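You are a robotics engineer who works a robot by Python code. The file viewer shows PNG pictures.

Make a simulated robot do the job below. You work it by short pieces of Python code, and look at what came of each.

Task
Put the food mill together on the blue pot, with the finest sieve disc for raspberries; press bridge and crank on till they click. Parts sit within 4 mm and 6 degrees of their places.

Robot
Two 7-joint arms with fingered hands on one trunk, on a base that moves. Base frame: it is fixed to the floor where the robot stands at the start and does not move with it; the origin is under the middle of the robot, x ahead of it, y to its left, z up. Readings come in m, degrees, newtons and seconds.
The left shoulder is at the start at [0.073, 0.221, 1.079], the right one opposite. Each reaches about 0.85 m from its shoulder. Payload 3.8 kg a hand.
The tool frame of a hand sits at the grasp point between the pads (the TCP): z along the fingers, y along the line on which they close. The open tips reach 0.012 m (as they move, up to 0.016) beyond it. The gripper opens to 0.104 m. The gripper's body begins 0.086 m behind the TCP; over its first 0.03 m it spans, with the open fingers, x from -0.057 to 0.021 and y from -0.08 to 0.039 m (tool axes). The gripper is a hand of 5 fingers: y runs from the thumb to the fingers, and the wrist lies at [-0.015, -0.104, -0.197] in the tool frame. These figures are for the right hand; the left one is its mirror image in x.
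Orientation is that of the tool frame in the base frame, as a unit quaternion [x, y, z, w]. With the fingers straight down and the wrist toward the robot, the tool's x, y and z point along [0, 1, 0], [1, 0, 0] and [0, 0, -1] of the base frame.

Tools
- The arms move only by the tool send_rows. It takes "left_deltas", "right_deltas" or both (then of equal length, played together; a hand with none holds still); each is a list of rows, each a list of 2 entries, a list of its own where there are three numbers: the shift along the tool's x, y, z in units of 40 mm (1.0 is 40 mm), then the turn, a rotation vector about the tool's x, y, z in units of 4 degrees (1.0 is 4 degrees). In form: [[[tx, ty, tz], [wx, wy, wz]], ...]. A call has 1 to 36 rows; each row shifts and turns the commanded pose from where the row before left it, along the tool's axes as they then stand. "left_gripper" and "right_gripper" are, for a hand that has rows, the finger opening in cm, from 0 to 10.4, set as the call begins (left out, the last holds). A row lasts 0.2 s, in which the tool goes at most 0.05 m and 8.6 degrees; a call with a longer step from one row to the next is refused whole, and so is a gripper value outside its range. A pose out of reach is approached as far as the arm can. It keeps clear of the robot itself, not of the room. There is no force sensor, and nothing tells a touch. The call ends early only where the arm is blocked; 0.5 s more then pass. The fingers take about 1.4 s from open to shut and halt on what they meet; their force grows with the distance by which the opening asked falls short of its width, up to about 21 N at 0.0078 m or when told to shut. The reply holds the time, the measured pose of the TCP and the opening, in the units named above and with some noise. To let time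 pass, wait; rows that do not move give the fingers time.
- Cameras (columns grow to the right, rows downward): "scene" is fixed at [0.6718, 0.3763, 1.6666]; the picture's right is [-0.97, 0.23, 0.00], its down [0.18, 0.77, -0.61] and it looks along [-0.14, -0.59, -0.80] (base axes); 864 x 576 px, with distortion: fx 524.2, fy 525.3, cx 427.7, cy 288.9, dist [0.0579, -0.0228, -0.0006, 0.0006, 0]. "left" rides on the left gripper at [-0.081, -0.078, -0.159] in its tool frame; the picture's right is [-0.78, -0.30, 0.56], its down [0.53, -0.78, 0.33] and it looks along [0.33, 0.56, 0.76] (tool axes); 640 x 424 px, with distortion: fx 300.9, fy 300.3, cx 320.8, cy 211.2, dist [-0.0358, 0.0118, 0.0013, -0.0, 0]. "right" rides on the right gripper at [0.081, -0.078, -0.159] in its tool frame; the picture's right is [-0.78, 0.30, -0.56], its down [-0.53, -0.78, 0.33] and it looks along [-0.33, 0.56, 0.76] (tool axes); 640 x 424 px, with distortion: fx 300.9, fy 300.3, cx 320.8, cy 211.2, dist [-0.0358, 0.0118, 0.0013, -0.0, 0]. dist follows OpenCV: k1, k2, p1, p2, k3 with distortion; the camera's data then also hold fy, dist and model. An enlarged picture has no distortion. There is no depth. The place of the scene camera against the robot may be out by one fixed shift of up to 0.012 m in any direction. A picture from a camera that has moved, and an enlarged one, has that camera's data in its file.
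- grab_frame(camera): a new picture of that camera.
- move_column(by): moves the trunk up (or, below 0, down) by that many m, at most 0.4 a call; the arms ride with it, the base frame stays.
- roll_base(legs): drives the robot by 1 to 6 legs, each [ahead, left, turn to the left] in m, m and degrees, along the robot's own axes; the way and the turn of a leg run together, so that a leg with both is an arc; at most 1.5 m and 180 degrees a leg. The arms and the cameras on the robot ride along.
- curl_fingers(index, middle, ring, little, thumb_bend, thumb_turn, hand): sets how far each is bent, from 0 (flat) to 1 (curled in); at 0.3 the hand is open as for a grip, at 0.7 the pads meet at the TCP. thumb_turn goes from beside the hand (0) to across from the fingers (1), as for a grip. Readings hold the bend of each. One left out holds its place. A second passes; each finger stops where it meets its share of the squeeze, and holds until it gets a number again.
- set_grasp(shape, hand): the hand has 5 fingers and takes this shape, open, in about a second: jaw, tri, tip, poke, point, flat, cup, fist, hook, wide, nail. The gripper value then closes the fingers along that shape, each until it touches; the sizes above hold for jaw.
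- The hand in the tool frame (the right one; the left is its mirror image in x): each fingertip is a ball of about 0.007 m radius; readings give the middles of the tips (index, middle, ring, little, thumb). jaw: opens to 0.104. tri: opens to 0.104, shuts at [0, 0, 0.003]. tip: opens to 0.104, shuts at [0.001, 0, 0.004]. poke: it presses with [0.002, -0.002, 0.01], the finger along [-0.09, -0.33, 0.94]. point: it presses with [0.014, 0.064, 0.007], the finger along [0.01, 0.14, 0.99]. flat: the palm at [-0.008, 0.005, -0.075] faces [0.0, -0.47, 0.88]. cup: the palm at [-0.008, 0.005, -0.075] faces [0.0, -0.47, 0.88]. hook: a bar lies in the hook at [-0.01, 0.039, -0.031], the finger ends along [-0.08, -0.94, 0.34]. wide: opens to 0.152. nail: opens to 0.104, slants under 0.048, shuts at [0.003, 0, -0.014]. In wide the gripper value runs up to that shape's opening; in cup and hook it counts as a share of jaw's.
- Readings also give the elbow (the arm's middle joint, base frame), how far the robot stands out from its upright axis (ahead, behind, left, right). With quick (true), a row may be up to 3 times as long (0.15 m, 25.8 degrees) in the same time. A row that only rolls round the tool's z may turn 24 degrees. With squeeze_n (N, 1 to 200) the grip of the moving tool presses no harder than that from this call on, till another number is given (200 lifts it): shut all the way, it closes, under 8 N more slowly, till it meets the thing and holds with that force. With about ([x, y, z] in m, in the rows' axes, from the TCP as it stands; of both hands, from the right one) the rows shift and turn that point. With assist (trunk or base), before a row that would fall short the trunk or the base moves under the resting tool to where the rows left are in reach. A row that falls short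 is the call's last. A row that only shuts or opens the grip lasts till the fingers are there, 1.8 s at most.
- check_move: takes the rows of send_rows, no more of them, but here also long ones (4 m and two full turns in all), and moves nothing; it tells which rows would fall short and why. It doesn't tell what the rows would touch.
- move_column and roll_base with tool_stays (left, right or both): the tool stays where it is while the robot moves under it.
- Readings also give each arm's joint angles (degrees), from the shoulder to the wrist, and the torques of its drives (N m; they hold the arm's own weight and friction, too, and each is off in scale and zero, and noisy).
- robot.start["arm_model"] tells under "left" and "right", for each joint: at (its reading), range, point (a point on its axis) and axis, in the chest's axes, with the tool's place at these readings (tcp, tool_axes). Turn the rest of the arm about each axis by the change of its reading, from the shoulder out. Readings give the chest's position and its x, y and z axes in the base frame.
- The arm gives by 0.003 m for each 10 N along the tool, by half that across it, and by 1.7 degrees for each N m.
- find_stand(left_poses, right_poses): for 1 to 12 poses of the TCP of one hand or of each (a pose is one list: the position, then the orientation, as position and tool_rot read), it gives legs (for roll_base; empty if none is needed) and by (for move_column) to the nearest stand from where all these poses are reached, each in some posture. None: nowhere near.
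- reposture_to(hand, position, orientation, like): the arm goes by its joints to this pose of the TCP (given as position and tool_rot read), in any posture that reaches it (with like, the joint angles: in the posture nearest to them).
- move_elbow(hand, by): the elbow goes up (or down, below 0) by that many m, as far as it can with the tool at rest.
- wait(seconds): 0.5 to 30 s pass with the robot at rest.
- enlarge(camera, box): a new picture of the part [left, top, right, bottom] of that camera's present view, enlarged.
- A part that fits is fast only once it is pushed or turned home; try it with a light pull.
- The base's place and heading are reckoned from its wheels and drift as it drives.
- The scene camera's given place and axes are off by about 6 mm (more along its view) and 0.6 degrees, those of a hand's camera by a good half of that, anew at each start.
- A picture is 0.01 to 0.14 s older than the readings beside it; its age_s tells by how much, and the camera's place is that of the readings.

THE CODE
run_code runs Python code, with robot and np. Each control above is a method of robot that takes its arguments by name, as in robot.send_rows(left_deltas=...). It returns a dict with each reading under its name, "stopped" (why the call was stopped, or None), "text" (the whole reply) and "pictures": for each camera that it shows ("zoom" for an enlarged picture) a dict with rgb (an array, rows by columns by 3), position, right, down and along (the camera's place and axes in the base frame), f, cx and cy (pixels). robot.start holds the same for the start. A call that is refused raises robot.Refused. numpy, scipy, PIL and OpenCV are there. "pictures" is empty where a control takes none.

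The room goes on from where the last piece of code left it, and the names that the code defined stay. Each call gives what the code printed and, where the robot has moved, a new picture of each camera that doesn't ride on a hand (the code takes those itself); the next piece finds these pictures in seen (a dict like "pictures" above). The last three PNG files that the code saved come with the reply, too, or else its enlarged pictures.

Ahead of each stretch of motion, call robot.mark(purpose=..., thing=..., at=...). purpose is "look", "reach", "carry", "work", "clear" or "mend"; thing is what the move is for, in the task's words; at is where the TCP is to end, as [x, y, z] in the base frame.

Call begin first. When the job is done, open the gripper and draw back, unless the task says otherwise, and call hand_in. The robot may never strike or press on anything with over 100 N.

Request:
begin()

```text
The code runs in /workdir/runs/start0.
time: 0.0
left_position: [0.5615, -0.0435, 1.1439]
left_tool_rot: [0.707, 0.707, 0.0, 0.0]
left_opening: 0.1035
left_shape: jaw
left_bend: [0.3, 0.3, 0.3, 0.3, 0.3, 0.97]
left_fingertips: [[-0.0057, 0.0584, 0.003], [0.0113, 0.0592, 0.0043], [0.0274, 0.0596, -0.0006], [0.0428, 0.0573, -0.0189], [0.0006, -0.0587, 0.0019]]
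left_joint angles: [124.7, 9.9, -72.9, 75.3, -108.3, 99.7, -118.4]
left_joint torques: [17.42, 2.37, 4.59, 0.95, -0.48, -0.27, -0.02]
left_elbow: [0.3404, 0.2432, 1.1975]
right_position: [0.3171, -0.4034, 1.1702]
right_tool_rot: [0.707, 0.707, 0.0, 0.0]
right_opening: 0.1036
right_shape: jaw
right_bend: [0.3, 0.3, 0.3, 0.3, 0.3, 0.97]
right_fingertips: [[0.0068, 0.0582, 0.0028], [-0.0116, 0.059, 0.0038], [-0.0277, 0.0589, -0.0005], [-0.0431, 0.0569, -0.0187], [-0.0002, -0.0587, 0.0012]]
right_joint angles: [-12.4, 85.3, 89.5, 116.8, 100.9, -115.2, 24.6]
right_joint torques: [3.3, 9.93, 2.91, -1.05, -0.38, 0.75, -0.04]
right_elbow: [0.0778, -0.5138, 1.0829]
trunk travel left (down, up): [-0.164, 0.292]
robot x, y, heading: [0.0017, 0.002, 0.1]
stands out: [0.637, 0.316, 0.316, 0.576]
chest position: [0.0342, -0.0005, 1.0878]
chest axes: [[0.9752, 0.0, -0.2214], [0.0, 1.0, 0.0001], [0.2214, -0.0001, 0.9752]]
at 0 s; pictures: scene
```

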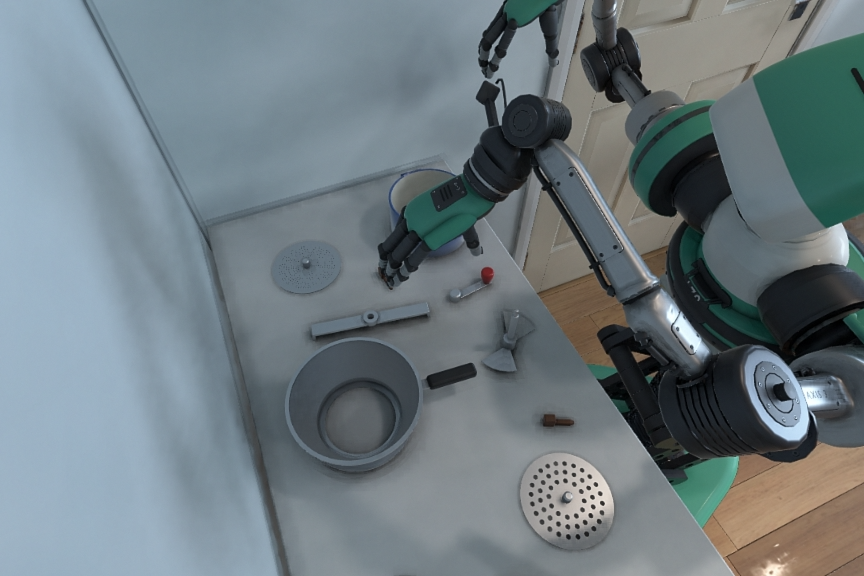

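```python
import json
from PIL import Image
print({k:v for k,v in robot.start.items() if k not in ('pictures','text')})
p=robot.start['pictures']['scene']
print({k:v for k,v in p.items() if k!='rgb'})
def save(pic,name):
    Image.fromarray(np.asarray(pic['rgb']).astype(np.uint8)).save(name)
L=robot.grab_frame(camera='left'); R=robot.grab_frame(camera='right')
print(L['pictures'].keys())
save(L['pictures']['left'],'l0.png'); save(R['pictures']['right'],'r0.png')
Z=robot.enlarge(camera='scene',box=[240,150,640,576]); save(Z['pictures']['zoom'],'z0.png')
print({k:v for k,v in Z['pictures']['zoom'].items() if k!='rgb'})
print({k:v for k,v in L['pictures']['left'].items() if k!='rgb'})
```

```text
{'stopped': None, 'time': 0.0, 'left_position': [0.5615, -0.0435, 1.1439], 'left_tool_rot': [0.707, 0.707, 0.0, 0.0], 'left_opening': 0.1035, 'left_shape': 'jaw', 'left_bend': [0.3, 0.3, 0.3, 0.3, 0.3, 0.97], 'left_fingertips': [[-0.0057, 0.0584, 0.003], [0.0113, 0.0592, 0.0043], [0.0274, 0.0596, -0.0006], [0.0428, 0.0573, -0.0189], [0.0006, -0.0587, 0.0019]], 'left_joint angles': [124.7, 9.9, -72.9, 75.3, -108.3, 99.7, -118.4], 'left_joint torques': [17.42, 2.37, 4.59, 0.95, -0.48, -0.27, -0.02], 'left_elbow': [0.3404, 0.2432, 1.1975], 'right_position': [0.3171, -0.4034, 1.1702], 'right_tool_rot': [0.707, 0.707, 0.0, 0.0], 'right_opening': 0.1036, 'right_shape': 'jaw', 'right_bend': [0.3, 0.3, 0.3, 0.3, 0.3, 0.97], 'right_fingertips': [[0.0068, 0.0582, 0.0028], [-0.0116, 0.059, 0.0038], [-0.0277, 0.0589, -0.0005], [-0.0431, 0.0569, -0.0187], [-0.0002, -0.0587, 0.0012]], 'right_joint angles': [-12.4, 85.3, 89.5, 116.8, 100.9, -115.2, 24.6], 'right_joint torques': [3.3, 9.93, 2.91, -1.05, -0.38, 0.75, -0.04], 'right_elbow': [0.0778, -0.5138, 1.0829], 'trunk travel left (down, up)':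 [-0.164, 0.292], 'robot x, y, heading': [0.0017, 0.002, 0.1], 'stands out': [0.637, 0.316, 0.316, 0.576], 'chest position': [0.0342, -0.0005, 1.0878], 'chest axes': [[0.9752, 0.0, -0.2214], [0.0, 1.0, 0.0001], [0.2214, -0.0001, 0.9752]], 'arm_model': {'left': {'at': [124.7, 9.89, -72.92, 75.32, -108.27, 99.68, -118.37], 'range': [[-66.0, 170.0], [-23.0, 147.0], [-147.0, 147.0], [2.0, 144.0], [-164.0, 164.0], [-115.0, 115.0], [-172.0, 172.0]], 'point': [[0.0397, 0.1522, 0.0002], [0.0397, 0.2212, 0.0002], [0.1106, 0.2363, 0.0493], [0.2752, 0.2436, 0.1739], [0.3169, 0.1645, 0.2364], [0.3557, -0.0289, 0.3404], [0.3977, -0.0289, 0.3049]], 'axis': [[0.0, -1.0, 0.0001], [-0.5694, 0.0001, 0.822], [-0.8098, -0.1719, -0.5609], [0.5858, -0.2895, -0.757], [-0.174, 0.8673, -0.4664], [0.568, 0.4753, 0.6719], [-0.7637, 0.0, 0.6455]], 'slides': [False, False, False, False, False, False, False], 'tcp': [0.5012, -0.0439, 0.1712], 'tool_axes': [[-0.0001, 1.0, -0.0001], [0.9752, 0.0001, 0.2214], [0.2214, -0.0001, -0.9752]]}, 'right': {'at': [-12.42, 85.34, 89.47, 116.78, 100.92, -115.17, 24.56], 'range': [[-66.0, 170.0], [-23.0, 147.0], [-147.0, 147.0], [2.0, 144.0], [-164.0, 164.0], [-115.0, 115.0], [-172.0, 172.0]], 'point': [[0.0397, -0.152, 0.0002], [0.0397, -0.221, 0.0002], [0.0381, -0.3083, -0.0067], [0.0412, -0.5144, 0.0059], [0.0654, -0.5023, 0.1115], [0.1116, -0.4182, 0.3128], [0.1536, -0.4183, 0.2773]], 'axis': [[0.0, -1.0, 0.0001], [-0.9767, 0.0001, 0.2148], [-0.0175, -0.9967, -0.0792], [-0.9746, -0.0007, 0.2238], [0.207, 0.3768, 0.9029], [0.268, -0.9094, 0.3181], [0.7636, -0.0009, -0.6457]], 'slides': [False, False, False, False, False, False, False], 'tcp': [0.2571, -0.4034, 0.1436], 'tool_axes': [[0.0004, 1.0, -0.0008], [0.9752, -0.0002, 0.2212], [0.2212, -0.0009, -0.9752]]}}}
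{'position': array([0.6718, 0.3763, 1.6666]), 'right': array([-0.9731,  0.2306,  0.    ]), 'down': array([ 0.1835,  0.7744, -0.6056]), 'along': array([-0.1396, -0.5892, -0.7958]), 'f': 524.2, 'cx': 427.7, 'cy': 288.9, 'fy': 525.3, 'dist': array([ 0.0579, -0.0228, -0.0006,  0.0006,  0.    ]), 'model': 'radial', 'age_s': 0.037}
dict_keys(['left'])
{'position': array([0.6718, 0.3763, 1.6666]), 'right': array([-0.9731,  0.2306,  0.    ]), 'down': array([ 0.1835,  0.7744, -0.6056]), 'along': array([-0.1396, -0.5892, -0.7958]), 'f': 717.8, 'cx': 415.6, 'cy': 188.9, 'age_s': 0.037}
{'position': array([ 0.4828, -0.1252,  1.3012]), 'right': array([-0.2961, -0.7767, -0.5559]), 'down': array([-0.7781,  0.5337, -0.3313]), 'along': array([ 0.554 ,  0.3345, -0.7623]), 'f': 300.9, 'cx': 320.8, 'cy': 211.2, 'fy': 300.3, 'dist': array([-0.0358,  0.0118,  0.0013, -0.    ,  0.    ]), 'model': 'radial', 'age_s': 0.037}
at 0 s; pictures: l0.png, r0.png, z0.png
```

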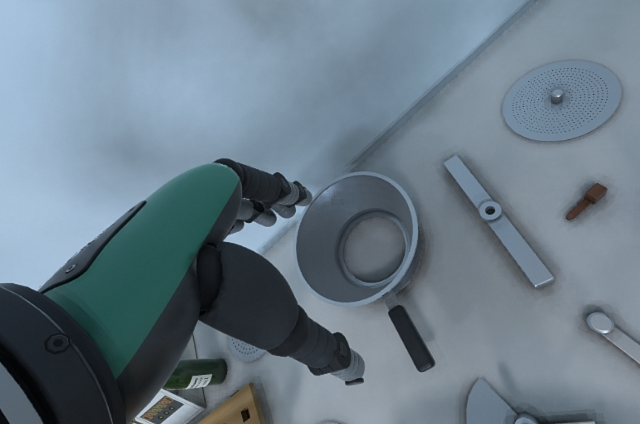

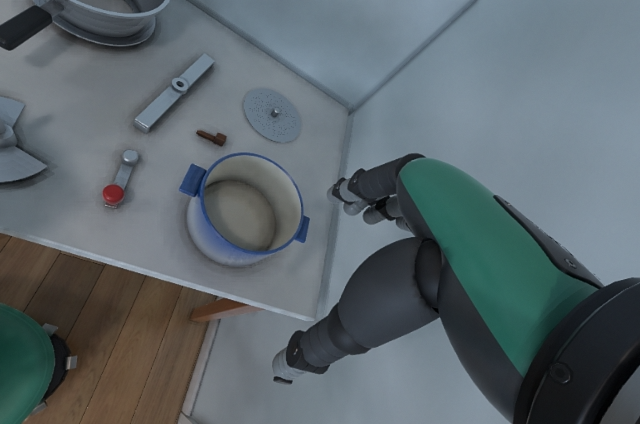

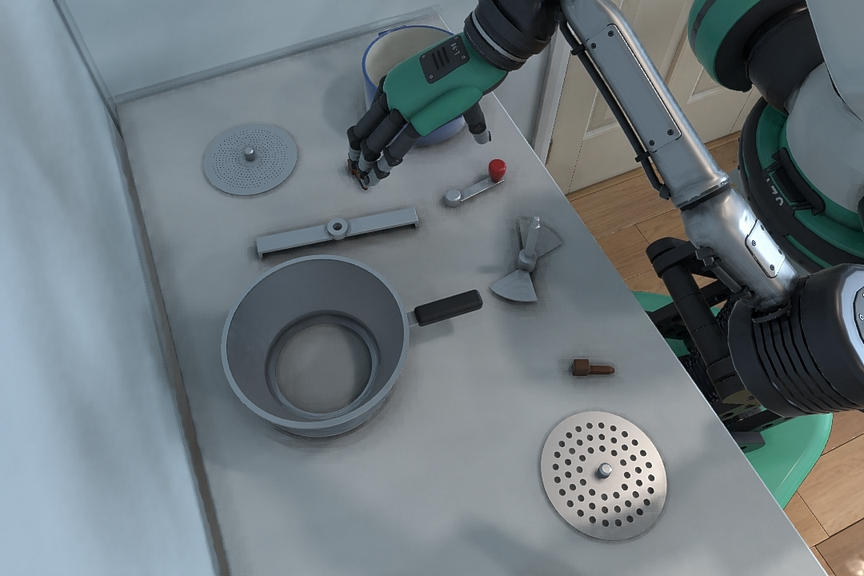

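```python
Z={}
def zoom(cam,box,name):
    z=robot.enlarge(camera=cam,box=box)['pictures']['zoom']; save(z,name+'.png'); Z[name]=z; return z
zoom('left',[130,300,330,424],'a1')
zoom('left',[480,40,640,160],'a2')
zoom('left',[270,150,470,390],'a3')
```

```text
at 0 s; pictures: a1.png, a2.png, a3.png
```

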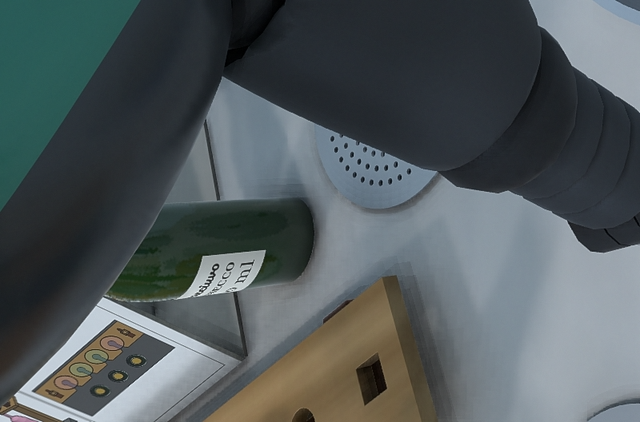

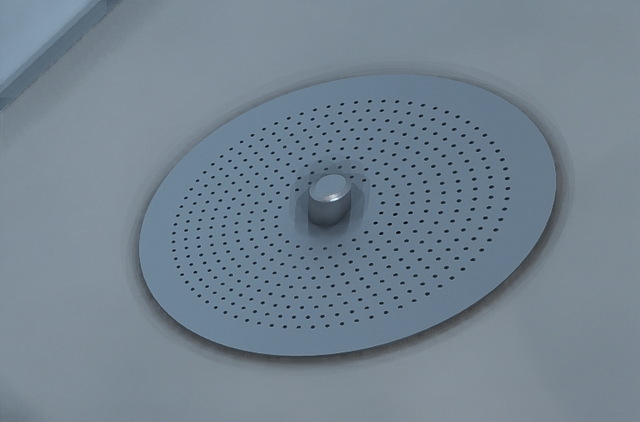

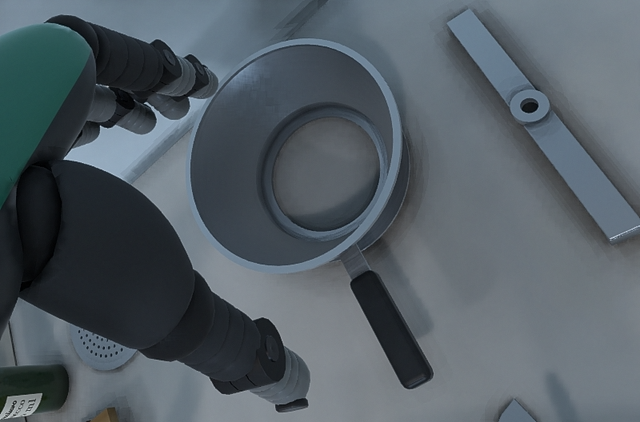

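```python
zoom('scene',[430,255,580,385],'b1')
zoom('scene',[295,280,445,360],'b2')
zoom('scene',[270,325,490,490],'b3')
```

```text
at 0 s; pictures: b1.png, b2.png, b3.png
```

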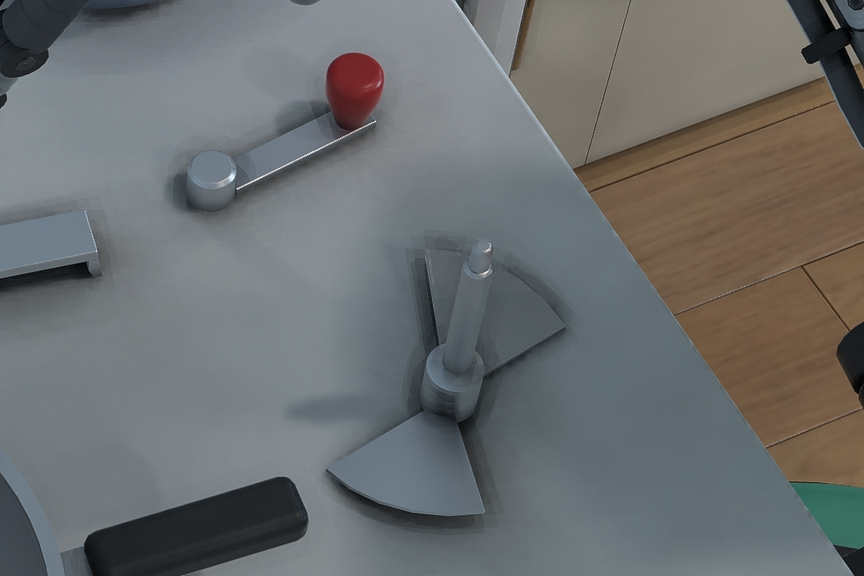

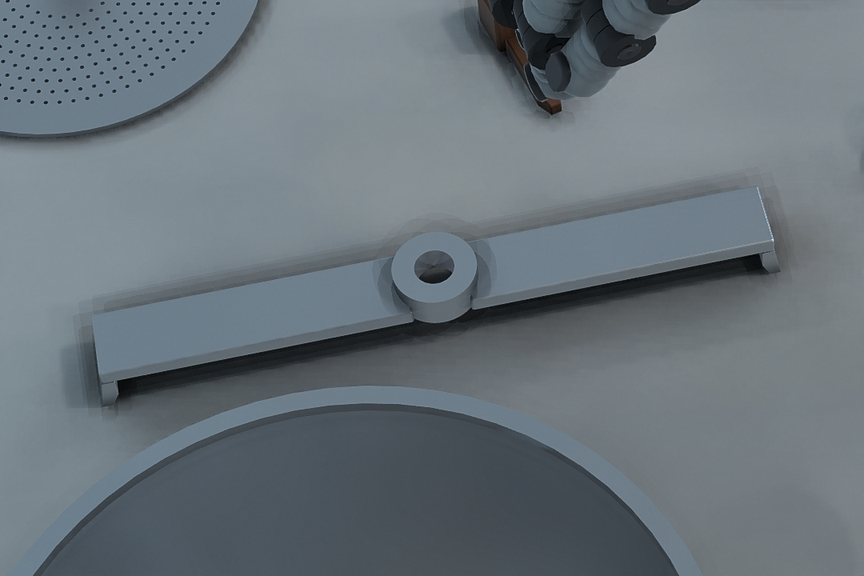

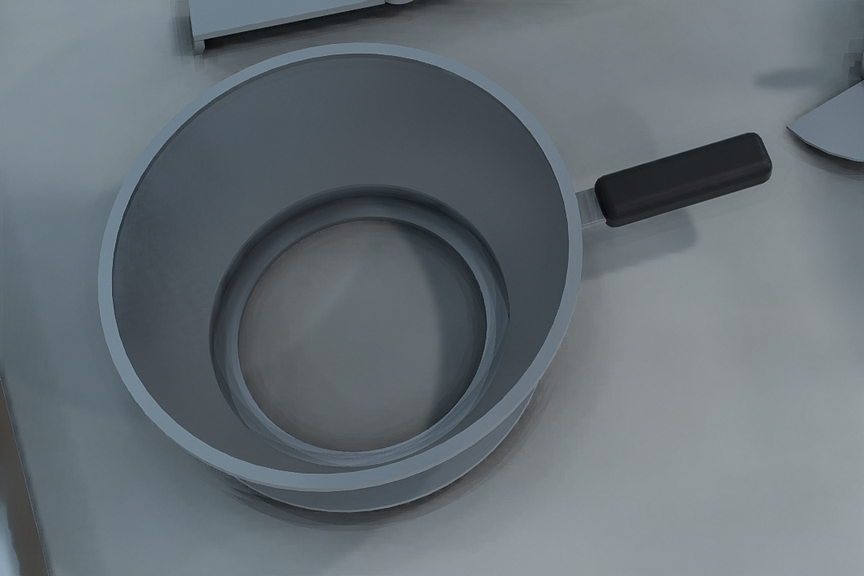

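```python
zoom('right',[160,130,340,290],'c1')
zoom('right',[0,0,230,150],'c2')
zoom('right',[0,80,180,220],'c3')
```

```text
at 0 s; pictures: c1.png, c2.png, c3.png
```

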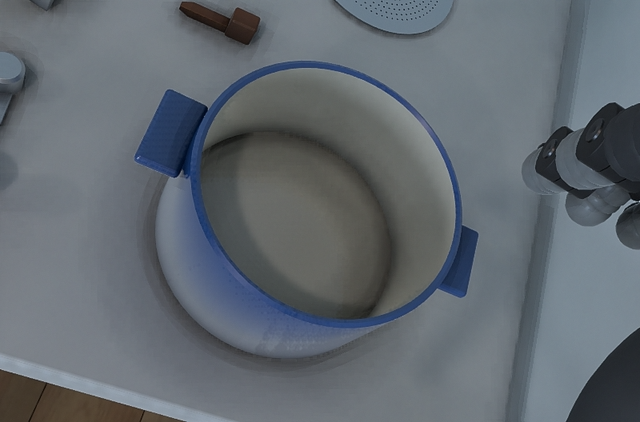

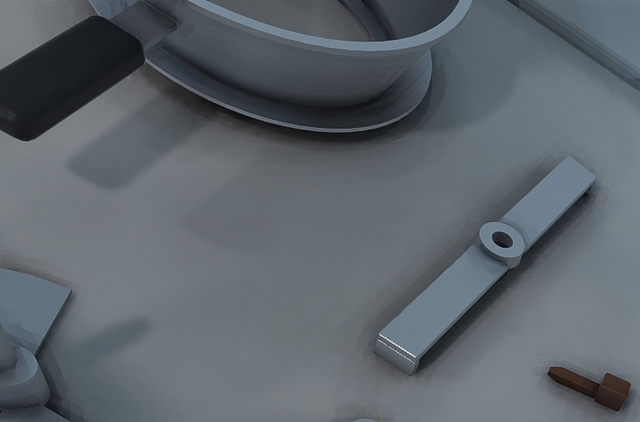

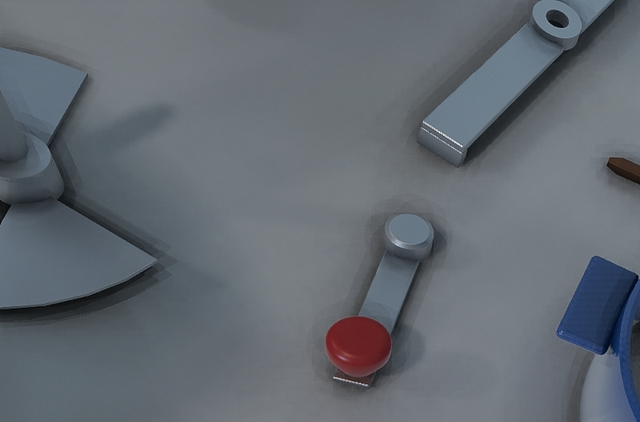

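```python
import cv2
from scipy.spatial.transform import Rotation as Rot
from scipy.optimize import least_squares
np.set_printoptions(precision=4,suppress=True,linewidth=160)
def ray(p,u,v):
    if 'dist' in p and p['dist'] is not None:
        K=np.array([[p['f'],0,p['cx']],[0,p.get('fy',p['f']),p['cy']],[0,0,1.]])
        x,y=cv2.undistortPoints(np.array([[[u,v]]],float),K,np.array(p['dist'],float))[0,0]
    else:
        x=(u-p['cx'])/p['f']; y=(v-p['cy'])/p.get('fy',p['f'])
    d=x*np.array(p['right'])+y*np.array(p['down'])+np.array(p['along'])
    return np.array(p['position'],float), d/np.linalg.norm(d)
def proj(p,P):
    P=np.atleast_2d(P)-np.array(p['position'])
    z=P@p['along']; x=P@p['right']/z; y=P@p['down']/z
    if 'dist' in p and p['dist'] is not None:
        k1,k2,p1,p2,k3=p['dist']; r2=x*x+y*y; s=1+k1*r2+k2*r2**2+k3*r2**3
        x,y=x*s+2*p1*x*y+p2*(r2+2*x*x), y*s+p1*(r2+2*y*y)+2*p2*x*y
    return np.stack([p['cx']+p['f']*x,p['cy']+p.get('fy',p['f'])*y],1)
def onz(p,u,v,z):
    o,d=ray(p,u,v); return o+d*(z-o[2])/d[2]
def tri(*obs):
    A=np.zeros((3,3)); b=np.zeros(3); rs=[]
    for p,u,v in obs:
        o,d=ray(p,u,v); M=np.eye(3)-np.outer(d,d); A+=M; b+=M@o; rs.append((o,M))
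    P=np.linalg.solve(A,b)
    return P,[round(float(np.linalg.norm(M@(P-o))),4) for o,M in rs]
print('bridge hub',tri((Z['b2'],434,266),(Z['a3'],529,105),(Z['c2'],501,239)))
print('bridge hub LR',tri((Z['a3'],529,105),(Z['c2'],501,239)))
print('crank hub',tri((Z['b1'],211,168),(Z['c3'],409,229)))
zoom('scene',[262,232,352,298],'d1'); zoom('right',[230,75,320,150],'d2'); zoom('left',[440,290,640,424],'d3')
```

```text
bridge hub (array([ 0.6448, -0.1779,  0.8553]), [0.0081, 0.0075, 0.0047])
bridge hub LR (array([ 0.6518, -0.1737,  0.8379]), [0.0021, 0.0021])
crank hub (array([ 0.4753, -0.2039,  0.8485]), [0.005, 0.005])
at 0 s; pictures: d1.png, d2.png, d3.png
```

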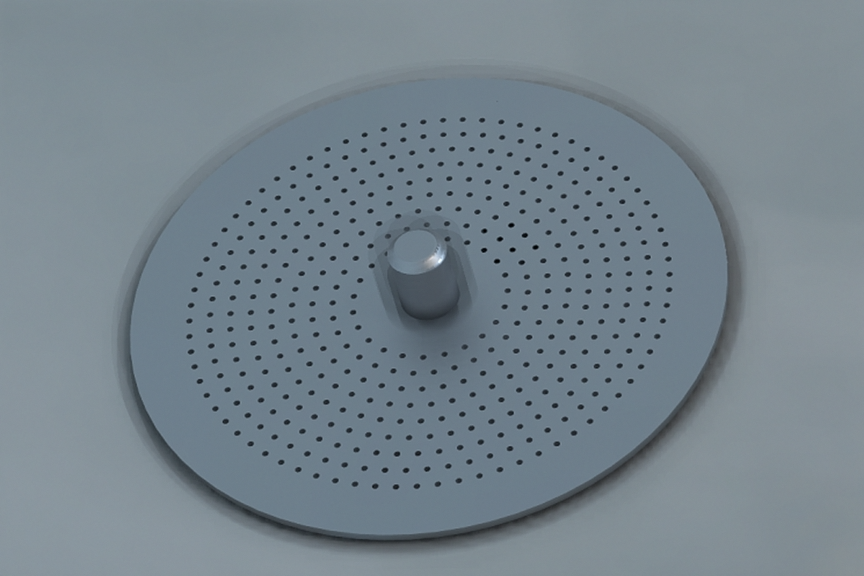

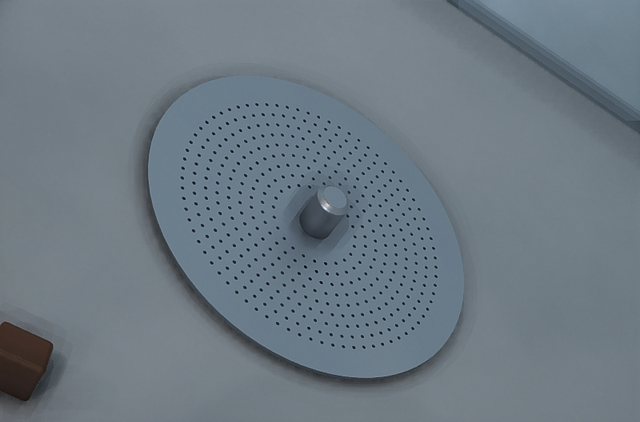

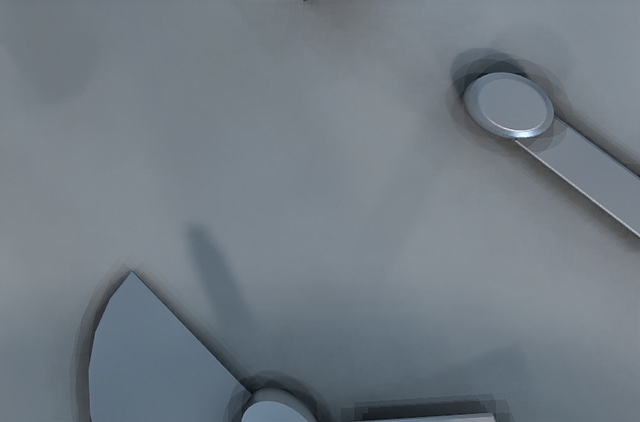

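```python
zoom('left',[430,140,570,300],'e1'); zoom('right',[120,45,240,150],'e2'); zoom('right',[85,140,165,220],'e3')
```

```text
at 0 s; pictures: e1.png, e2.png, e3.png
```

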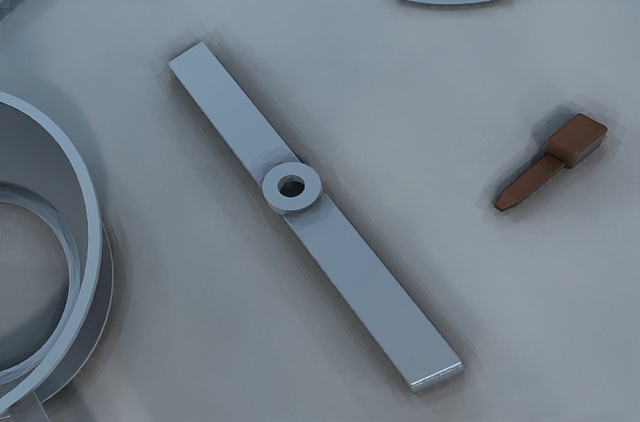

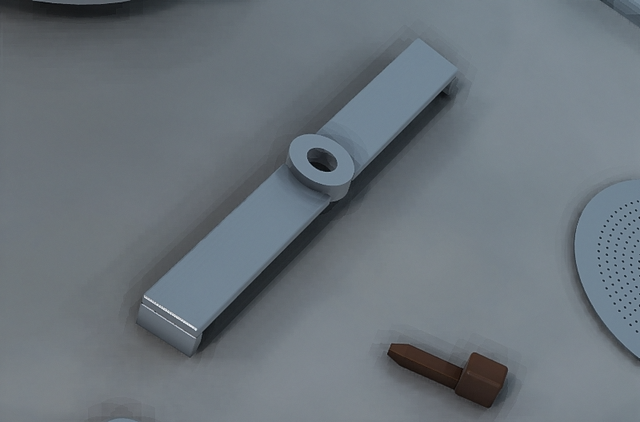

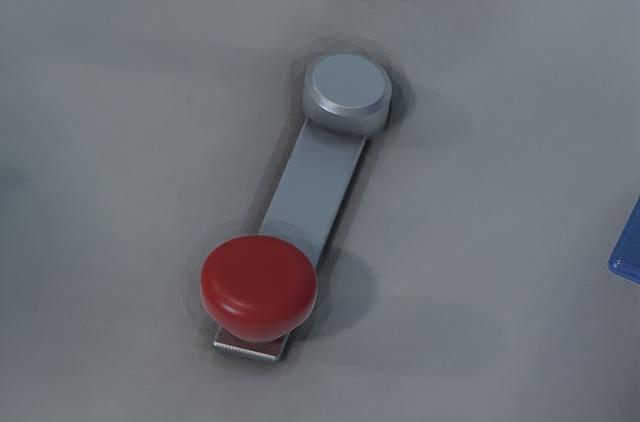

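```python
zoom('scene',[370,150,500,270],'f1'); zoom('left',[285,160,445,320],'f2'); zoom('left',[360,280,480,380],'f3')
```

```text
at 0 s; pictures: f1.png, f2.png, f3.png
```

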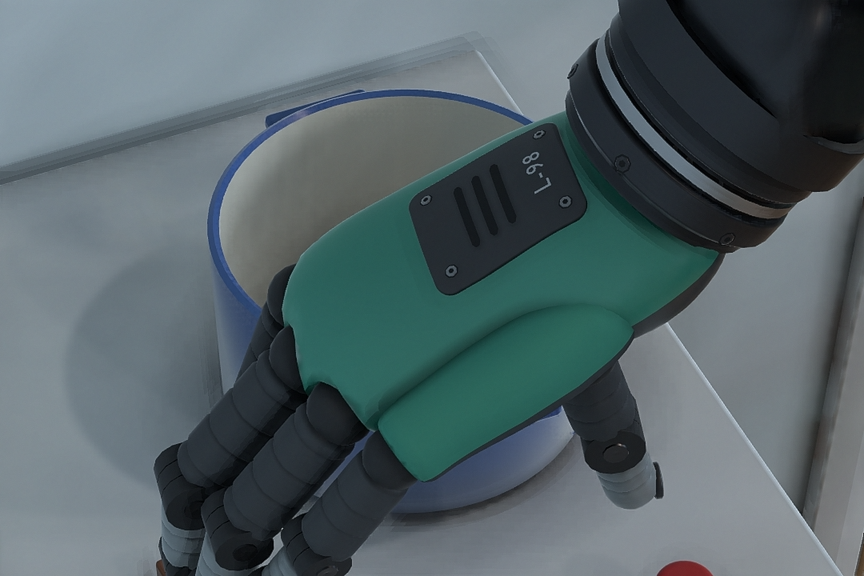

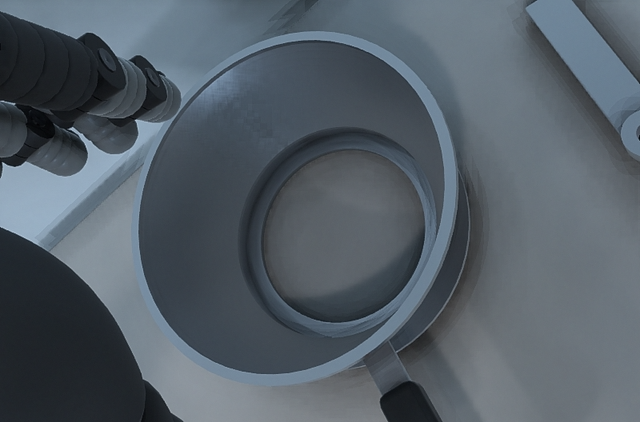

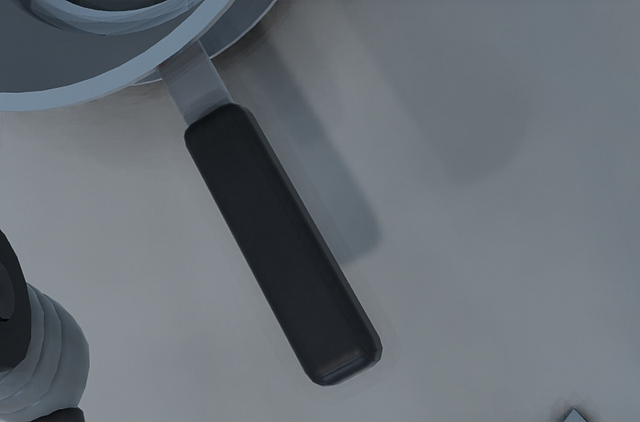

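```python
CAM={}
for n in ['a1','a2','a3','d3','e1','f2','f3']: CAM[n]='left'
for n in ['b1','b2','b3','d1','f1']: CAM[n]='scene'
for n in ['c1','c2','c3','d2','e2','e3']: CAM[n]='right'
Z['S0']=robot.start['pictures']['scene']; CAM['S0']='scene'
Z['L0']=L['pictures']['left']; CAM['L0']='left'
Z['R0']=R['pictures']['right']; CAM['R0']='right'
def zoom(cam,box,name):
    z=robot.enlarge(camera=cam,box=[int(round(b)) for b in box])['pictures']['zoom']; save(z,name+'.png'); Z[name]=z; CAM[name]=cam; return z
def grab(cam,name):
    z=robot.grab_frame(camera=cam)['pictures'][cam]; save(z,name+'.png'); Z[name]=z; CAM[name]=cam; return z
COR={c:np.zeros(6) for c in ['scene','left','right']}
def cp(name,cor=None):
    p=Z[name]; c=(cor or COR)[CAM[name]]
    Rm=np.array([p['right'],p['down'],p['along']],float).T
    R2=Rm@Rot.from_rotvec(c[:3]).as_matrix()
    q={k:p[k] for k in p if k!='rgb'}
    q['position']=np.array(p['position'])+Rm@c[3:]; q['right'],q['down'],q['along']=R2.T
    return q
PTS={
'bhub':[('b2',434,267),('e1',292,186),('e2',321,160)],
'bFR':[('b2',93,312),('e1',202,41),('e2',458,69)],
'bFL':[('b2',100,378),('e1',168,63),('e2',418,38)],
'bNR':[('b2',757,186),('e1',461,362),('e2',198,330)],
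'bNL':[('b2',773,240),('e1',411,387),('e2',144,296)],
'pin':[('d1',416,247),('a2',328,185),('d2',335,197)],
'chub':[('b1',211,166),('d3',512,103),('e3',348,81)],
'rA':[('b1',326,470),('d3',132,270),('c3',88,73)],
'rB':[('b1',426,250),('c3',157,261)],
}
CIR={
'disc':([0.72,-0.31,0.83,0.065],{'d1':[(130,335),(450,78),(727,262),(400,535),(200,170),(600,105),(600,464),(200,474)],
   'a2':[(139,245),(400,74),(556,182),(300,355),(220,132),(480,299)],
   'd2':[(149,175),(245,75),(464,280),(370,377),(360,117),(240,330)]}),
'bowlrim':([0.69,-0.02,0.92,0.095],{'b3':[(98,285),(355,42),(582,245),(330,489)],
   'f2':[(132,232),(312,31),(458,190),(268,386)],'c2':[(375,51),(471,2),(250,30)]}),
'potrim':([0.45,-0.37,0.94,0.08],{'c1':[(303,61),(190,170),(462,212),(345,327)],
   'f1':[(208,228),(400,90),(250,148),(500,105)]}),
}
def circres(q,uv,c):
    out=[]
    for u,v in uv:
        P=onz(q,u,v,c[2]); d=P[:2]-c[:2]; Q=np.r_[c[:2]+d/np.linalg.norm(d)*c[3],c[2]]
        t=np.array([-d[1],d[0],0])/np.linalg.norm(d)
        a,b=proj(q,[Q,Q+1e-4*t]); tt=(b-a)/np.linalg.norm(b-a)
        out.append((u-a[0])*tt[1]-(v-a[1])*tt[0])
    return np.array(out)
def bundle(PTS,CIR,verbose=True,extra=None):
    cams=['scene','left','right']; pn=list(PTS); cn=list(CIR)
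    x0=np.r_[np.concatenate([COR[c] for c in cams]),np.concatenate([tri(*[(cp(n),u,v) for n,u,v in PTS[k]])[0] for k in pn]),np.concatenate([CIR[k][0] for k in cn]) if cn else []]
    def un(x):
        cor={c:x[6*i:6*i+6] for i,c in enumerate(cams)}
        P={k:x[18+3*i:21+3*i] for i,k in enumerate(pn)}
        o=18+3*len(pn); C={k:x[o+4*i:o+4*i+4] for i,k in enumerate(cn)}
        return cor,P,C
    def f(x):
        cor,P,C=un(x); r=[]; cache={}
        def g(n):
            if n not in cache: cache[n]=cp(n,cor)
            return cache[n]
        for k in pn:
            for n,u,v in PTS[k]:
                q=g(n); s=max(1.0,q['f']*0.0012)
                r+=list((proj(q,P[k])[0]-[u,v])/s)
        for k in cn:
            for n,uv in CIR[k][1].items():
                q=g(n); s=max(1.0,q['f']*0.0012); r+=list(circres(q,uv,C[k])/s)
        r+=list(cor['scene'][:3]/np.radians(0.5))+list(cor['scene'][3:]/0.008)
        for c in ['left','right']: r+=list(cor[c][:3]/np.radians(0.3))+list(cor[c][3:]/0.003)
        if extra: r+=list(extra(cor,P,C))
        return np.array(r)
    s=least_squares(f,x0,x_scale=0.001,loss='soft_l1',f_scale=2)
    cor,P,C=un(s.x); sd=np.sqrt(np.diag(np.linalg.pinv(s.jac.T@s.jac))); _,Ps,Cs=un(sd)
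    if verbose:
        print('rms',np.sqrt(np.mean(s.fun**2)),'max',np.abs(s.fun).max())
        for c in cams: print(c,np.degrees(cor[c][:3]),cor[c][3:]*1000)
        for k in pn: print(k,P[k],Ps[k]*1000)
        for k in cn: print(k,C[k],Cs[k]*1000)
    return cor,P,C
def flat(cor,P,C):
    z=[P[k][2] for k in ['bFR','bFL','bNR','bNL']]
    return [(a-np.mean(z))/0.0005 for a in z]
cor,P,C=bundle(PTS,CIR,extra=flat)
COR.update(cor)
```

```text
rms 0.553847653844956 max 2.6616531734740456
scene [-0.3244  0.0389 -0.0005] [ 4.4454  6.2027 -5.7388]
left [ 0.066   0.1168 -0.2152] [ 1.851  -1.1744 -2.3601]
right [ 0.0524 -0.2152  0.3159] [-1.5282 -1.3611  1.0652]
bhub [ 0.6459 -0.1757  0.8487] [3.8273 2.7741 5.5788]
bFR [ 0.7572 -0.1874  0.8423] [4.7793 2.9339 5.593 ]
bFL [ 0.7573 -0.164   0.842 ] [4.7764 2.9363 5.5954]
bNR [ 0.5357 -0.1869  0.8422] [3.0809 2.6885 5.5566]
bNL [ 0.535  -0.1638  0.8422] [3.0871 2.6991 5.5572]
pin [ 0.7534 -0.3454  0.8445] [4.8565 3.4182 5.7817]
chub [ 0.4755 -0.1963  0.8429] [2.8203 2.6626 5.502 ]
rA [ 0.467  -0.0484  0.8263] [2.853  2.9932 5.6963]
rB [ 0.3978 -0.1324  0.8427] [2.6804 2.7442 5.6033]
disc [ 0.7527 -0.3458  0.8261  0.0699] [4.8364 3.4261 5.8888 0.7511]
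bowlrim [0.6966 0.0109 0.916  0.1063] [4.1124 3.3225 4.8576 1.1031]
potrim [ 0.4806 -0.3885  0.9223  0.0842] [3.0132 3.2552 5.0914 0.969 ]
at 0 s; pictures: none, as the robot has not moved
```

```python
T=0.823
def tr(*o): 
    P,e=tri(*[(cp(n),u,v) for n,u,v in o]); return P,e
def oz(n,u,v,z): return onz(cp(n),u,v,z)
print('table corner far right',oz('S0',207,225,T),oz('R0',350,113,T))
print('table corner near right',oz('S0',442,158,T),oz('R0',316,321,T))
print('front edge',oz('S0',735,574,T),oz('S0',600,383,T),oz('R0',0,233,T))
print('back edge',oz('S0',285,574,T))
print('handle end',tr(('b3',762,152),('f3',345,362),('c2',5,115)))
print('handle start',tr(('b3',600,192),('f3',211,119),('c2',118,32)))
for n,uv in [('f3',[(186,134),(238,104),(312,378),(378,352)]),('b3',[(596,182),(607,210),(754,133),(769,165)])]:
    print(n,[oz(n,u,v,0.91) for u,v in uv])
print('knob top',tr(('b1',355,72),('e3',259,275)))
print('crank end',tr(('b1',376,121),('e3',214,342)))
# rotor
print('rotor tip corners',oz('b1',484,514,0.843),oz('b1',566,327,0.826))
def vert(n,u,v,xy):
    o,d=ray(cp(n),u,v); t=((np.array(xy)-o[:2])@d[:2])/(d[:2]@d[:2]); Q=o+t*d; return Q,np.linalg.norm(Q[:2]-xy)
c=(oz('b1',326,470,0.826)+oz('b1',566,327,0.826))/2; print('rotor c',c)
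for uv in [(483,245),(479,270),(455,366),(449,400)]: print(vert('b1',*uv,c[:2]))
def fitc(obs,c0,fixz=None):
    def f(x):
        r=np.concatenate([circres(cp(n),uv,x) for n,uv in obs.items()])
        if fixz is not None: r=np.r_[r,(x[2]-fixz)*1e5]
        return r
    s=least_squares(f,c0,x_scale=1e-3); return s.x,np.round(s.fun,1)
print('rim inner',fitc({'b3':[(113,285),(355,55),(569,245),(330,474)],'f2':[(139,232),(312,41),(445,190),(268,374)]},[0.69,0.01,0.916,0.1]))
print('hole',fitc({'b3':[(238,340),(370,221),(487,325),(360,452)],'f2':[(262,245),(350,150),(425,225),(338,322)]},[0.69,0.01,0.83,0.06]))
print('cone bottom',fitc({'b3':[(209,335),(365,184),(510,305)],'f2':[(239,240),(345,127),(300,337)]},[0.69,0.01,0.85,0.07]))
print('flange',fitc({'b3':[(345,512),(450,486),(515,425),(270,498)],'f2':[(469,215),(445,305),(400,350)],'c2':[(330,131),(432,70),(200,98),(400,119)]},[0.69,0.01,0.84,0.09]))
print('pot inner',fitc({'c1':[(303,68),(198,170),(456,212),(345,320)],'f1':[(219,228),(400,97)]},[0.48,-0.39,0.92,0.08]))
print('pot handles',[oz('c1',u,v,0.91) for u,v in [(168,89),(136,156),(478,232),(465,296)]])
print('pegs',oz('S0',557,421,T),oz('L0',588,200,T),'coarse',oz('S0',567,502,T),'mid',oz('L0',250,345,T))
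```

```text
table corner far right [ 0.9533 -0.5141  0.823 ] [ 0.9455 -0.5165  0.823 ]
table corner near right [ 0.3948 -0.6166  0.823 ] [ 0.3882 -0.6101  0.823 ]
front edge [0.2181 0.3542 0.823 ] [0.2745 0.0397 0.823 ] [ 0.3028 -0.1455  0.823 ]
back edge [0.8351 0.2112 0.823 ]
handle end (array([ 0.4976, -0.0069,  0.8871]), [0.0012, 0.0009, 0.0014])
handle start (array([ 0.5752, -0.0007,  0.8906]), [0.0019, 0.0006, 0.0016])
f3 [array([0.57  , 0.0035, 0.91  ]), array([ 0.5712, -0.0161,  0.91  ]), array([ 0.4964, -0.002 ,  0.91  ]), array([ 0.4963, -0.0225,  0.91  ])]
b3 [array([0.5794, 0.0022, 0.91  ]), array([0.5778, 0.0171, 0.91  ]), array([ 0.5023, -0.0054,  0.91  ]), array([0.5003, 0.0121, 0.91  ])]
knob top (array([ 0.4044, -0.218 ,  0.8624]), [0.0006, 0.0006])
crank end (array([ 0.393 , -0.2136,  0.8294]), [0.0002, 0.0002])
rotor tip corners [ 0.4156 -0.0061  0.843 ] [ 0.3467 -0.091   0.826 ]
rotor c [ 0.4067 -0.0696  0.826 ]
(array([ 0.4073, -0.07  ,  0.9376]), np.float64(0.000701623108397159))
(array([ 0.4066, -0.0696,  0.9209]), np.float64(2.0429644439284512e-05))
(array([ 0.407 , -0.0698,  0.8504]), np.float64(0.0003838629491137074))
(array([ 0.4063, -0.0694,  0.8238]), np.float64(0.00046485518605584024))
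rim inner (array([0.6966, 0.0113, 0.9159, 0.0999]), array([ 0. ,  0.3, -0.2,  0.1, -0.4,  0. , -0.3,  0.3]))
hole (array([0.6968, 0.0117, 0.8262, 0.059 ]), array([-0.8,  1.4, -1.4,  1. , -0.2, -0.2, -0.2,  0.5]))
cone bottom (array([0.6963, 0.0113, 0.8391, 0.0715]), array([ 0.2, -0.3,  1.1,  0.6, -0.3, -1.6]))
flange (array([0.6969, 0.0115, 0.8383, 0.0905]), array([ 1.1, -1.6,  0.1,  0.5,  0.7,  0.8,  0.5,  1. , -1.2, -1.7, -0.4]))
pot inner (array([ 0.4805, -0.3887,  0.9218,  0.08  ]), array([ 0.5, -0.4, -0.5,  0.4,  0. ,  0. ]))
pot handles [array([ 0.4822, -0.2804,  0.91  ]), array([ 0.4369, -0.2881,  0.91  ]), array([ 0.5171, -0.4864,  0.91  ]), array([ 0.4703, -0.4945,  0.91  ])]
pegs [0.3745 0.0886 0.823 ] [ 0.6035 -0.2796  0.823 ] coarse [0.4091 0.2133 0.823 ] mid [0.6504 0.335  0.823 ]
at 0 s; pictures: none, as the robot has not moved
```

```python
from scipy.spatial.transform import Slerp
from scipy.interpolate import PchipInterpolator, CubicSpline
R0=Rot.from_matrix(np.array([[0,1,0],[1,0,0],[0,0,-1.]]).T)
def ori(yaw,tx=0,ty=0): return Rot.from_euler('z',yaw,degrees=True)*R0*Rot.from_rotvec(np.radians([tx,ty,0]))
CMD={h:(np.array(robot.start[h+'_position']),Rot.from_quat(robot.start[h+'_tool_rot'])) for h in ['left','right']}
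LAST=robot.start
def plan(hand,wps,vmax=0.04,wmax=7.0,n=None,start=None,ease=True):
    p0,r0=start or CMD[hand]
    Ps=[p0]+[np.array(w[0],float) for w in wps]; Rs=[r0]
    for w in wps: Rs.append(w[1] if w[1] is not None else Rs[-1])
    d=[max(np.linalg.norm(Ps[i+1]-Ps[i])/vmax,np.degrees((Rs[i+1]*Rs[i].inv()).magnitude())/wmax,1e-3) for i in range(len(wps))]
    s=np.r_[0,np.cumsum(d)]
    fp=PchipInterpolator(s,np.array(Ps)); 
    rv=np.array([(r*r0.inv()).as_rotvec() for r in Rs]); fr=PchipInterpolator(s,rv)
    ss=np.linspace(0,s[-1],600); pp=fp(ss); rr=Rot.from_rotvec(fr(ss))*r0
    dl=np.maximum(np.linalg.norm(np.diff(pp,axis=0),axis=1)/vmax,np.degrees((rr[1:]*rr[:-1].inv()).magnitude())/wmax)+1e-9
    l=np.r_[0,np.cumsum(dl)]; Lh=l[-1]
    if n is None: n=int(np.ceil(Lh+(min(2.0,Lh) if ease else 0)))
    n=max(n,1)
    w=np.ones(n)
    if ease and n>=3:
        k=2 if n>=6 else 1
        for i in range(k): w[i]=w[-1-i]=(i+1)/(k+1)
    t=np.cumsum(w)/w.sum()*Lh; si=np.interp(t,l,ss)
    return [(fp(a),Rot.from_rotvec(fr(a))*r0) for a in si]
def torows(hand,poses,start=None):
    p,r=start or CMD[hand]; rows=[]
    for q,s in poses:
        rows.append([list(map(float,r.inv().apply(q-p)/0.04)),list(map(float,np.degrees((r.inv()*s).as_rotvec())/4))]); p,r=q,s
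    return rows
def meas(r,h): return np.array(r[h+'_position']),Rot.from_quat(r[h+'_tool_rot'])
def show(r,hands=('left','right')):
    print('t',r['time'],'stopped',r['stopped'],'chest',r.get('chest position'))
    for h in hands:
        p,q=meas(r,h); e=np.degrees((q*CMD[h][1].inv()).as_rotvec())
        print(h,p,'err mm',np.round((p-CMD[h][0])*1000,1),'rot',np.round(e,2),'open',r[h+'_opening'],'elbow',r[h+'_elbow'],'q',r[h+'_joint angles'])
def send(left=None,right=None,**kw):
    global LAST
    a={}
    n=max(len(x) for x in (left,right) if x)
    for h,ps in (('left',left),('right',right)):
        if ps:
            ps=list(ps)+[ps[-1]]*(n-len(ps)); a[h+'_deltas']=torows(h,ps)
    r=robot.send_rows(**a,**kw); LAST=r
    for h,ps in (('left',left),('right',right)):
        if ps: CMD[h]=ps[-1]
    show(r,[h for h,ps in (('left',left),('right',right)) if ps])
    if r['stopped']: print(r['text'])
    return r
def check(left=None,right=None):
    a={}; n=max(len(x) for x in (left,right) if x)
    for h,ps in (('left',left),('right',right)):
        if ps: a[h+'_deltas']=torows(h,list(ps)+[ps[-1]]*(n-len(ps)))
    r=robot.check_move(**a); print(r['text']); return r
G=np.array([0.562,-0.001,0.884])
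ps=plan('left',[(G+[0,0,0.08],ori(95)),(G,None)]); print(len(ps)); r=check(left=ps); print(r.keys())
ps2=plan('left',[(G+[0,0,0.13],None),([0.48,-0.254,1.014],ori(0)),([0.48,-0.254,0.97],None)],start=ps[-1],vmax=0.06,wmax=10); print(len(ps2)); r=check(left=ps+ps2)
zoom('scene',[470,285,560,375],'g1');zoom('scene',[400,340,490,420],'g2');zoom('right',[0,0,110,72],'g3')
```

```text
19
every row is in reach
left fingertips at the last pose, as now bent (base frame): [[0.563, 0.057, 0.881], [0.545, 0.056, 0.88], [0.528, 0.056, 0.884], [0.514, 0.051, 0.903], [0.567, -0.06, 0.882]]
dict_keys(['stopped', 'text', 'every row is in reach', 'left fingertips at the last pose, as now bent (base frame)', 'pictures'])
15
every row is in reach
left fingertips at the last pose, as now bent (base frame): [[0.538, -0.261, 0.967], [0.539, -0.244, 0.966], [0.54, -0.227, 0.97], [0.537, -0.212, 0.989], [0.421, -0.255, 0.968]]
at 0 s; pictures: scene, g1.png, g2.png, g3.png
```

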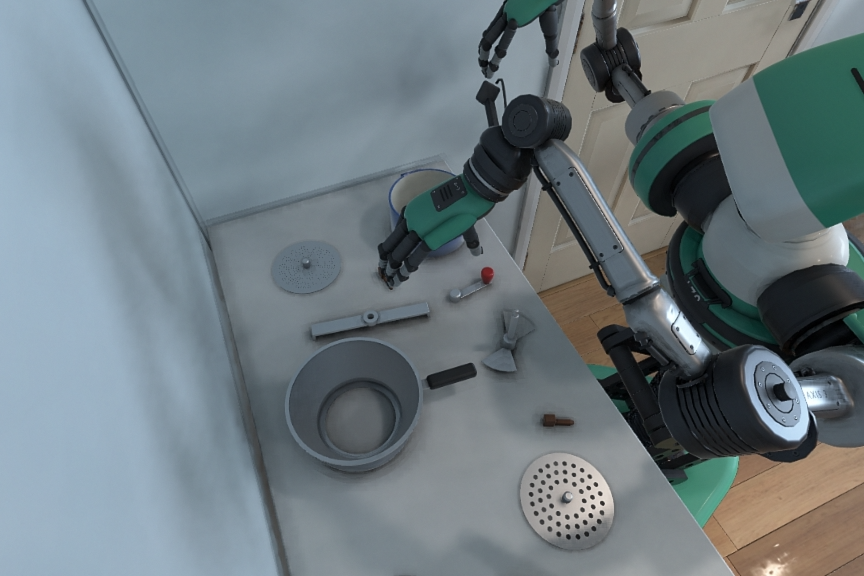

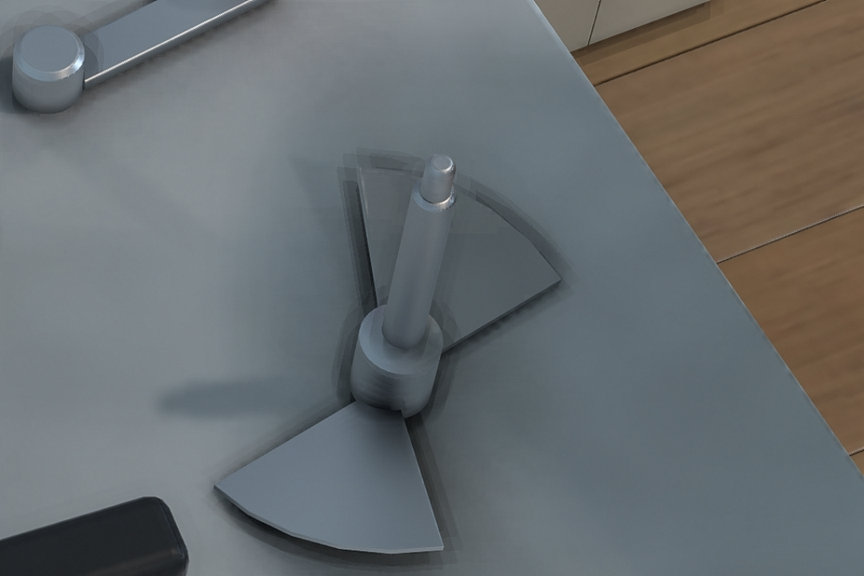

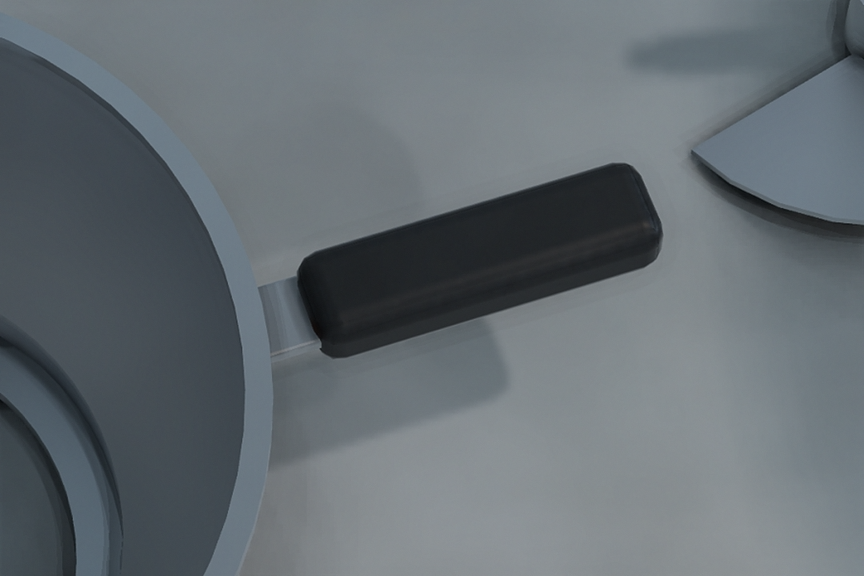

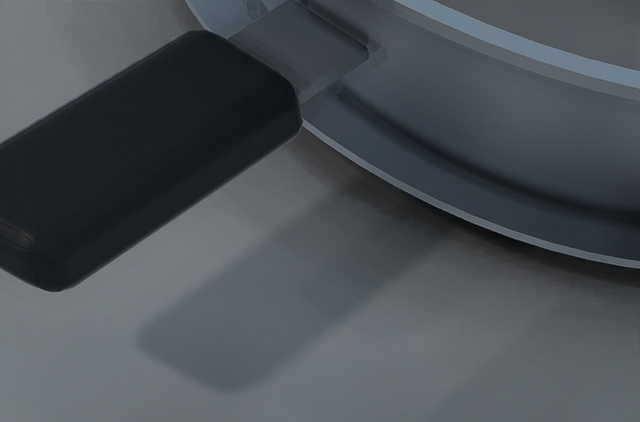

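```python
PIN=np.array([0.7532,-0.3456,0.8445])
def tcp_for(P,r,off): return np.array(P)-r.apply(off)
rd=ori(-15)
Gd=tcp_for([PIN[0],PIN[1],0.839],rd,[-0.0025,0.001,0])
ps=plan('right',[(Gd+[-0.10,-0.01,0.16],ori(-11)),(Gd+[0,0,0.05],rd)])
r=check(right=ps+plan('right',[(Gd,rd)],start=ps[-1]))
if 'every row is in reach' in r:
    robot.mark(purpose='reach',thing='finest sieve disc',at=list(map(float,Gd)))
    r=send(right=ps,right_gripper=3.6)
    print(r['right_fingertips'])
    grab('right','R1'); grab('left','L1')
```

```text
every row is in reach
right fingertips at the last pose, as now bent (base frame): [[0.81, -0.353, 0.836], [0.807, -0.369, 0.835], [0.802, -0.386, 0.839], [0.796, -0.4, 0.858], [0.696, -0.328, 0.837]]
t 3.9 stopped None chest [0.034, -0.0005, 1.0883]
right [ 0.7523 -0.3433  0.8895] err mm [-0.6 -0.4  0.5] rot [-0.23  0.11 -0.21] open 0.0349 elbow [0.3204, -0.3708, 1.1184] q [-65.4, 144.4, 65.3, 50.7, 87.9, -50.9, 35.6]
[[0.006, 0.0246, 0.0047], [-0.0114, 0.0247, 0.0042], [-0.0272, 0.0259, -0.0005], [-0.0414, 0.028, -0.0123], [-0.0003, -0.0253, 0.0036]]
at 4 s; pictures: scene, R1.png, L1.png
```

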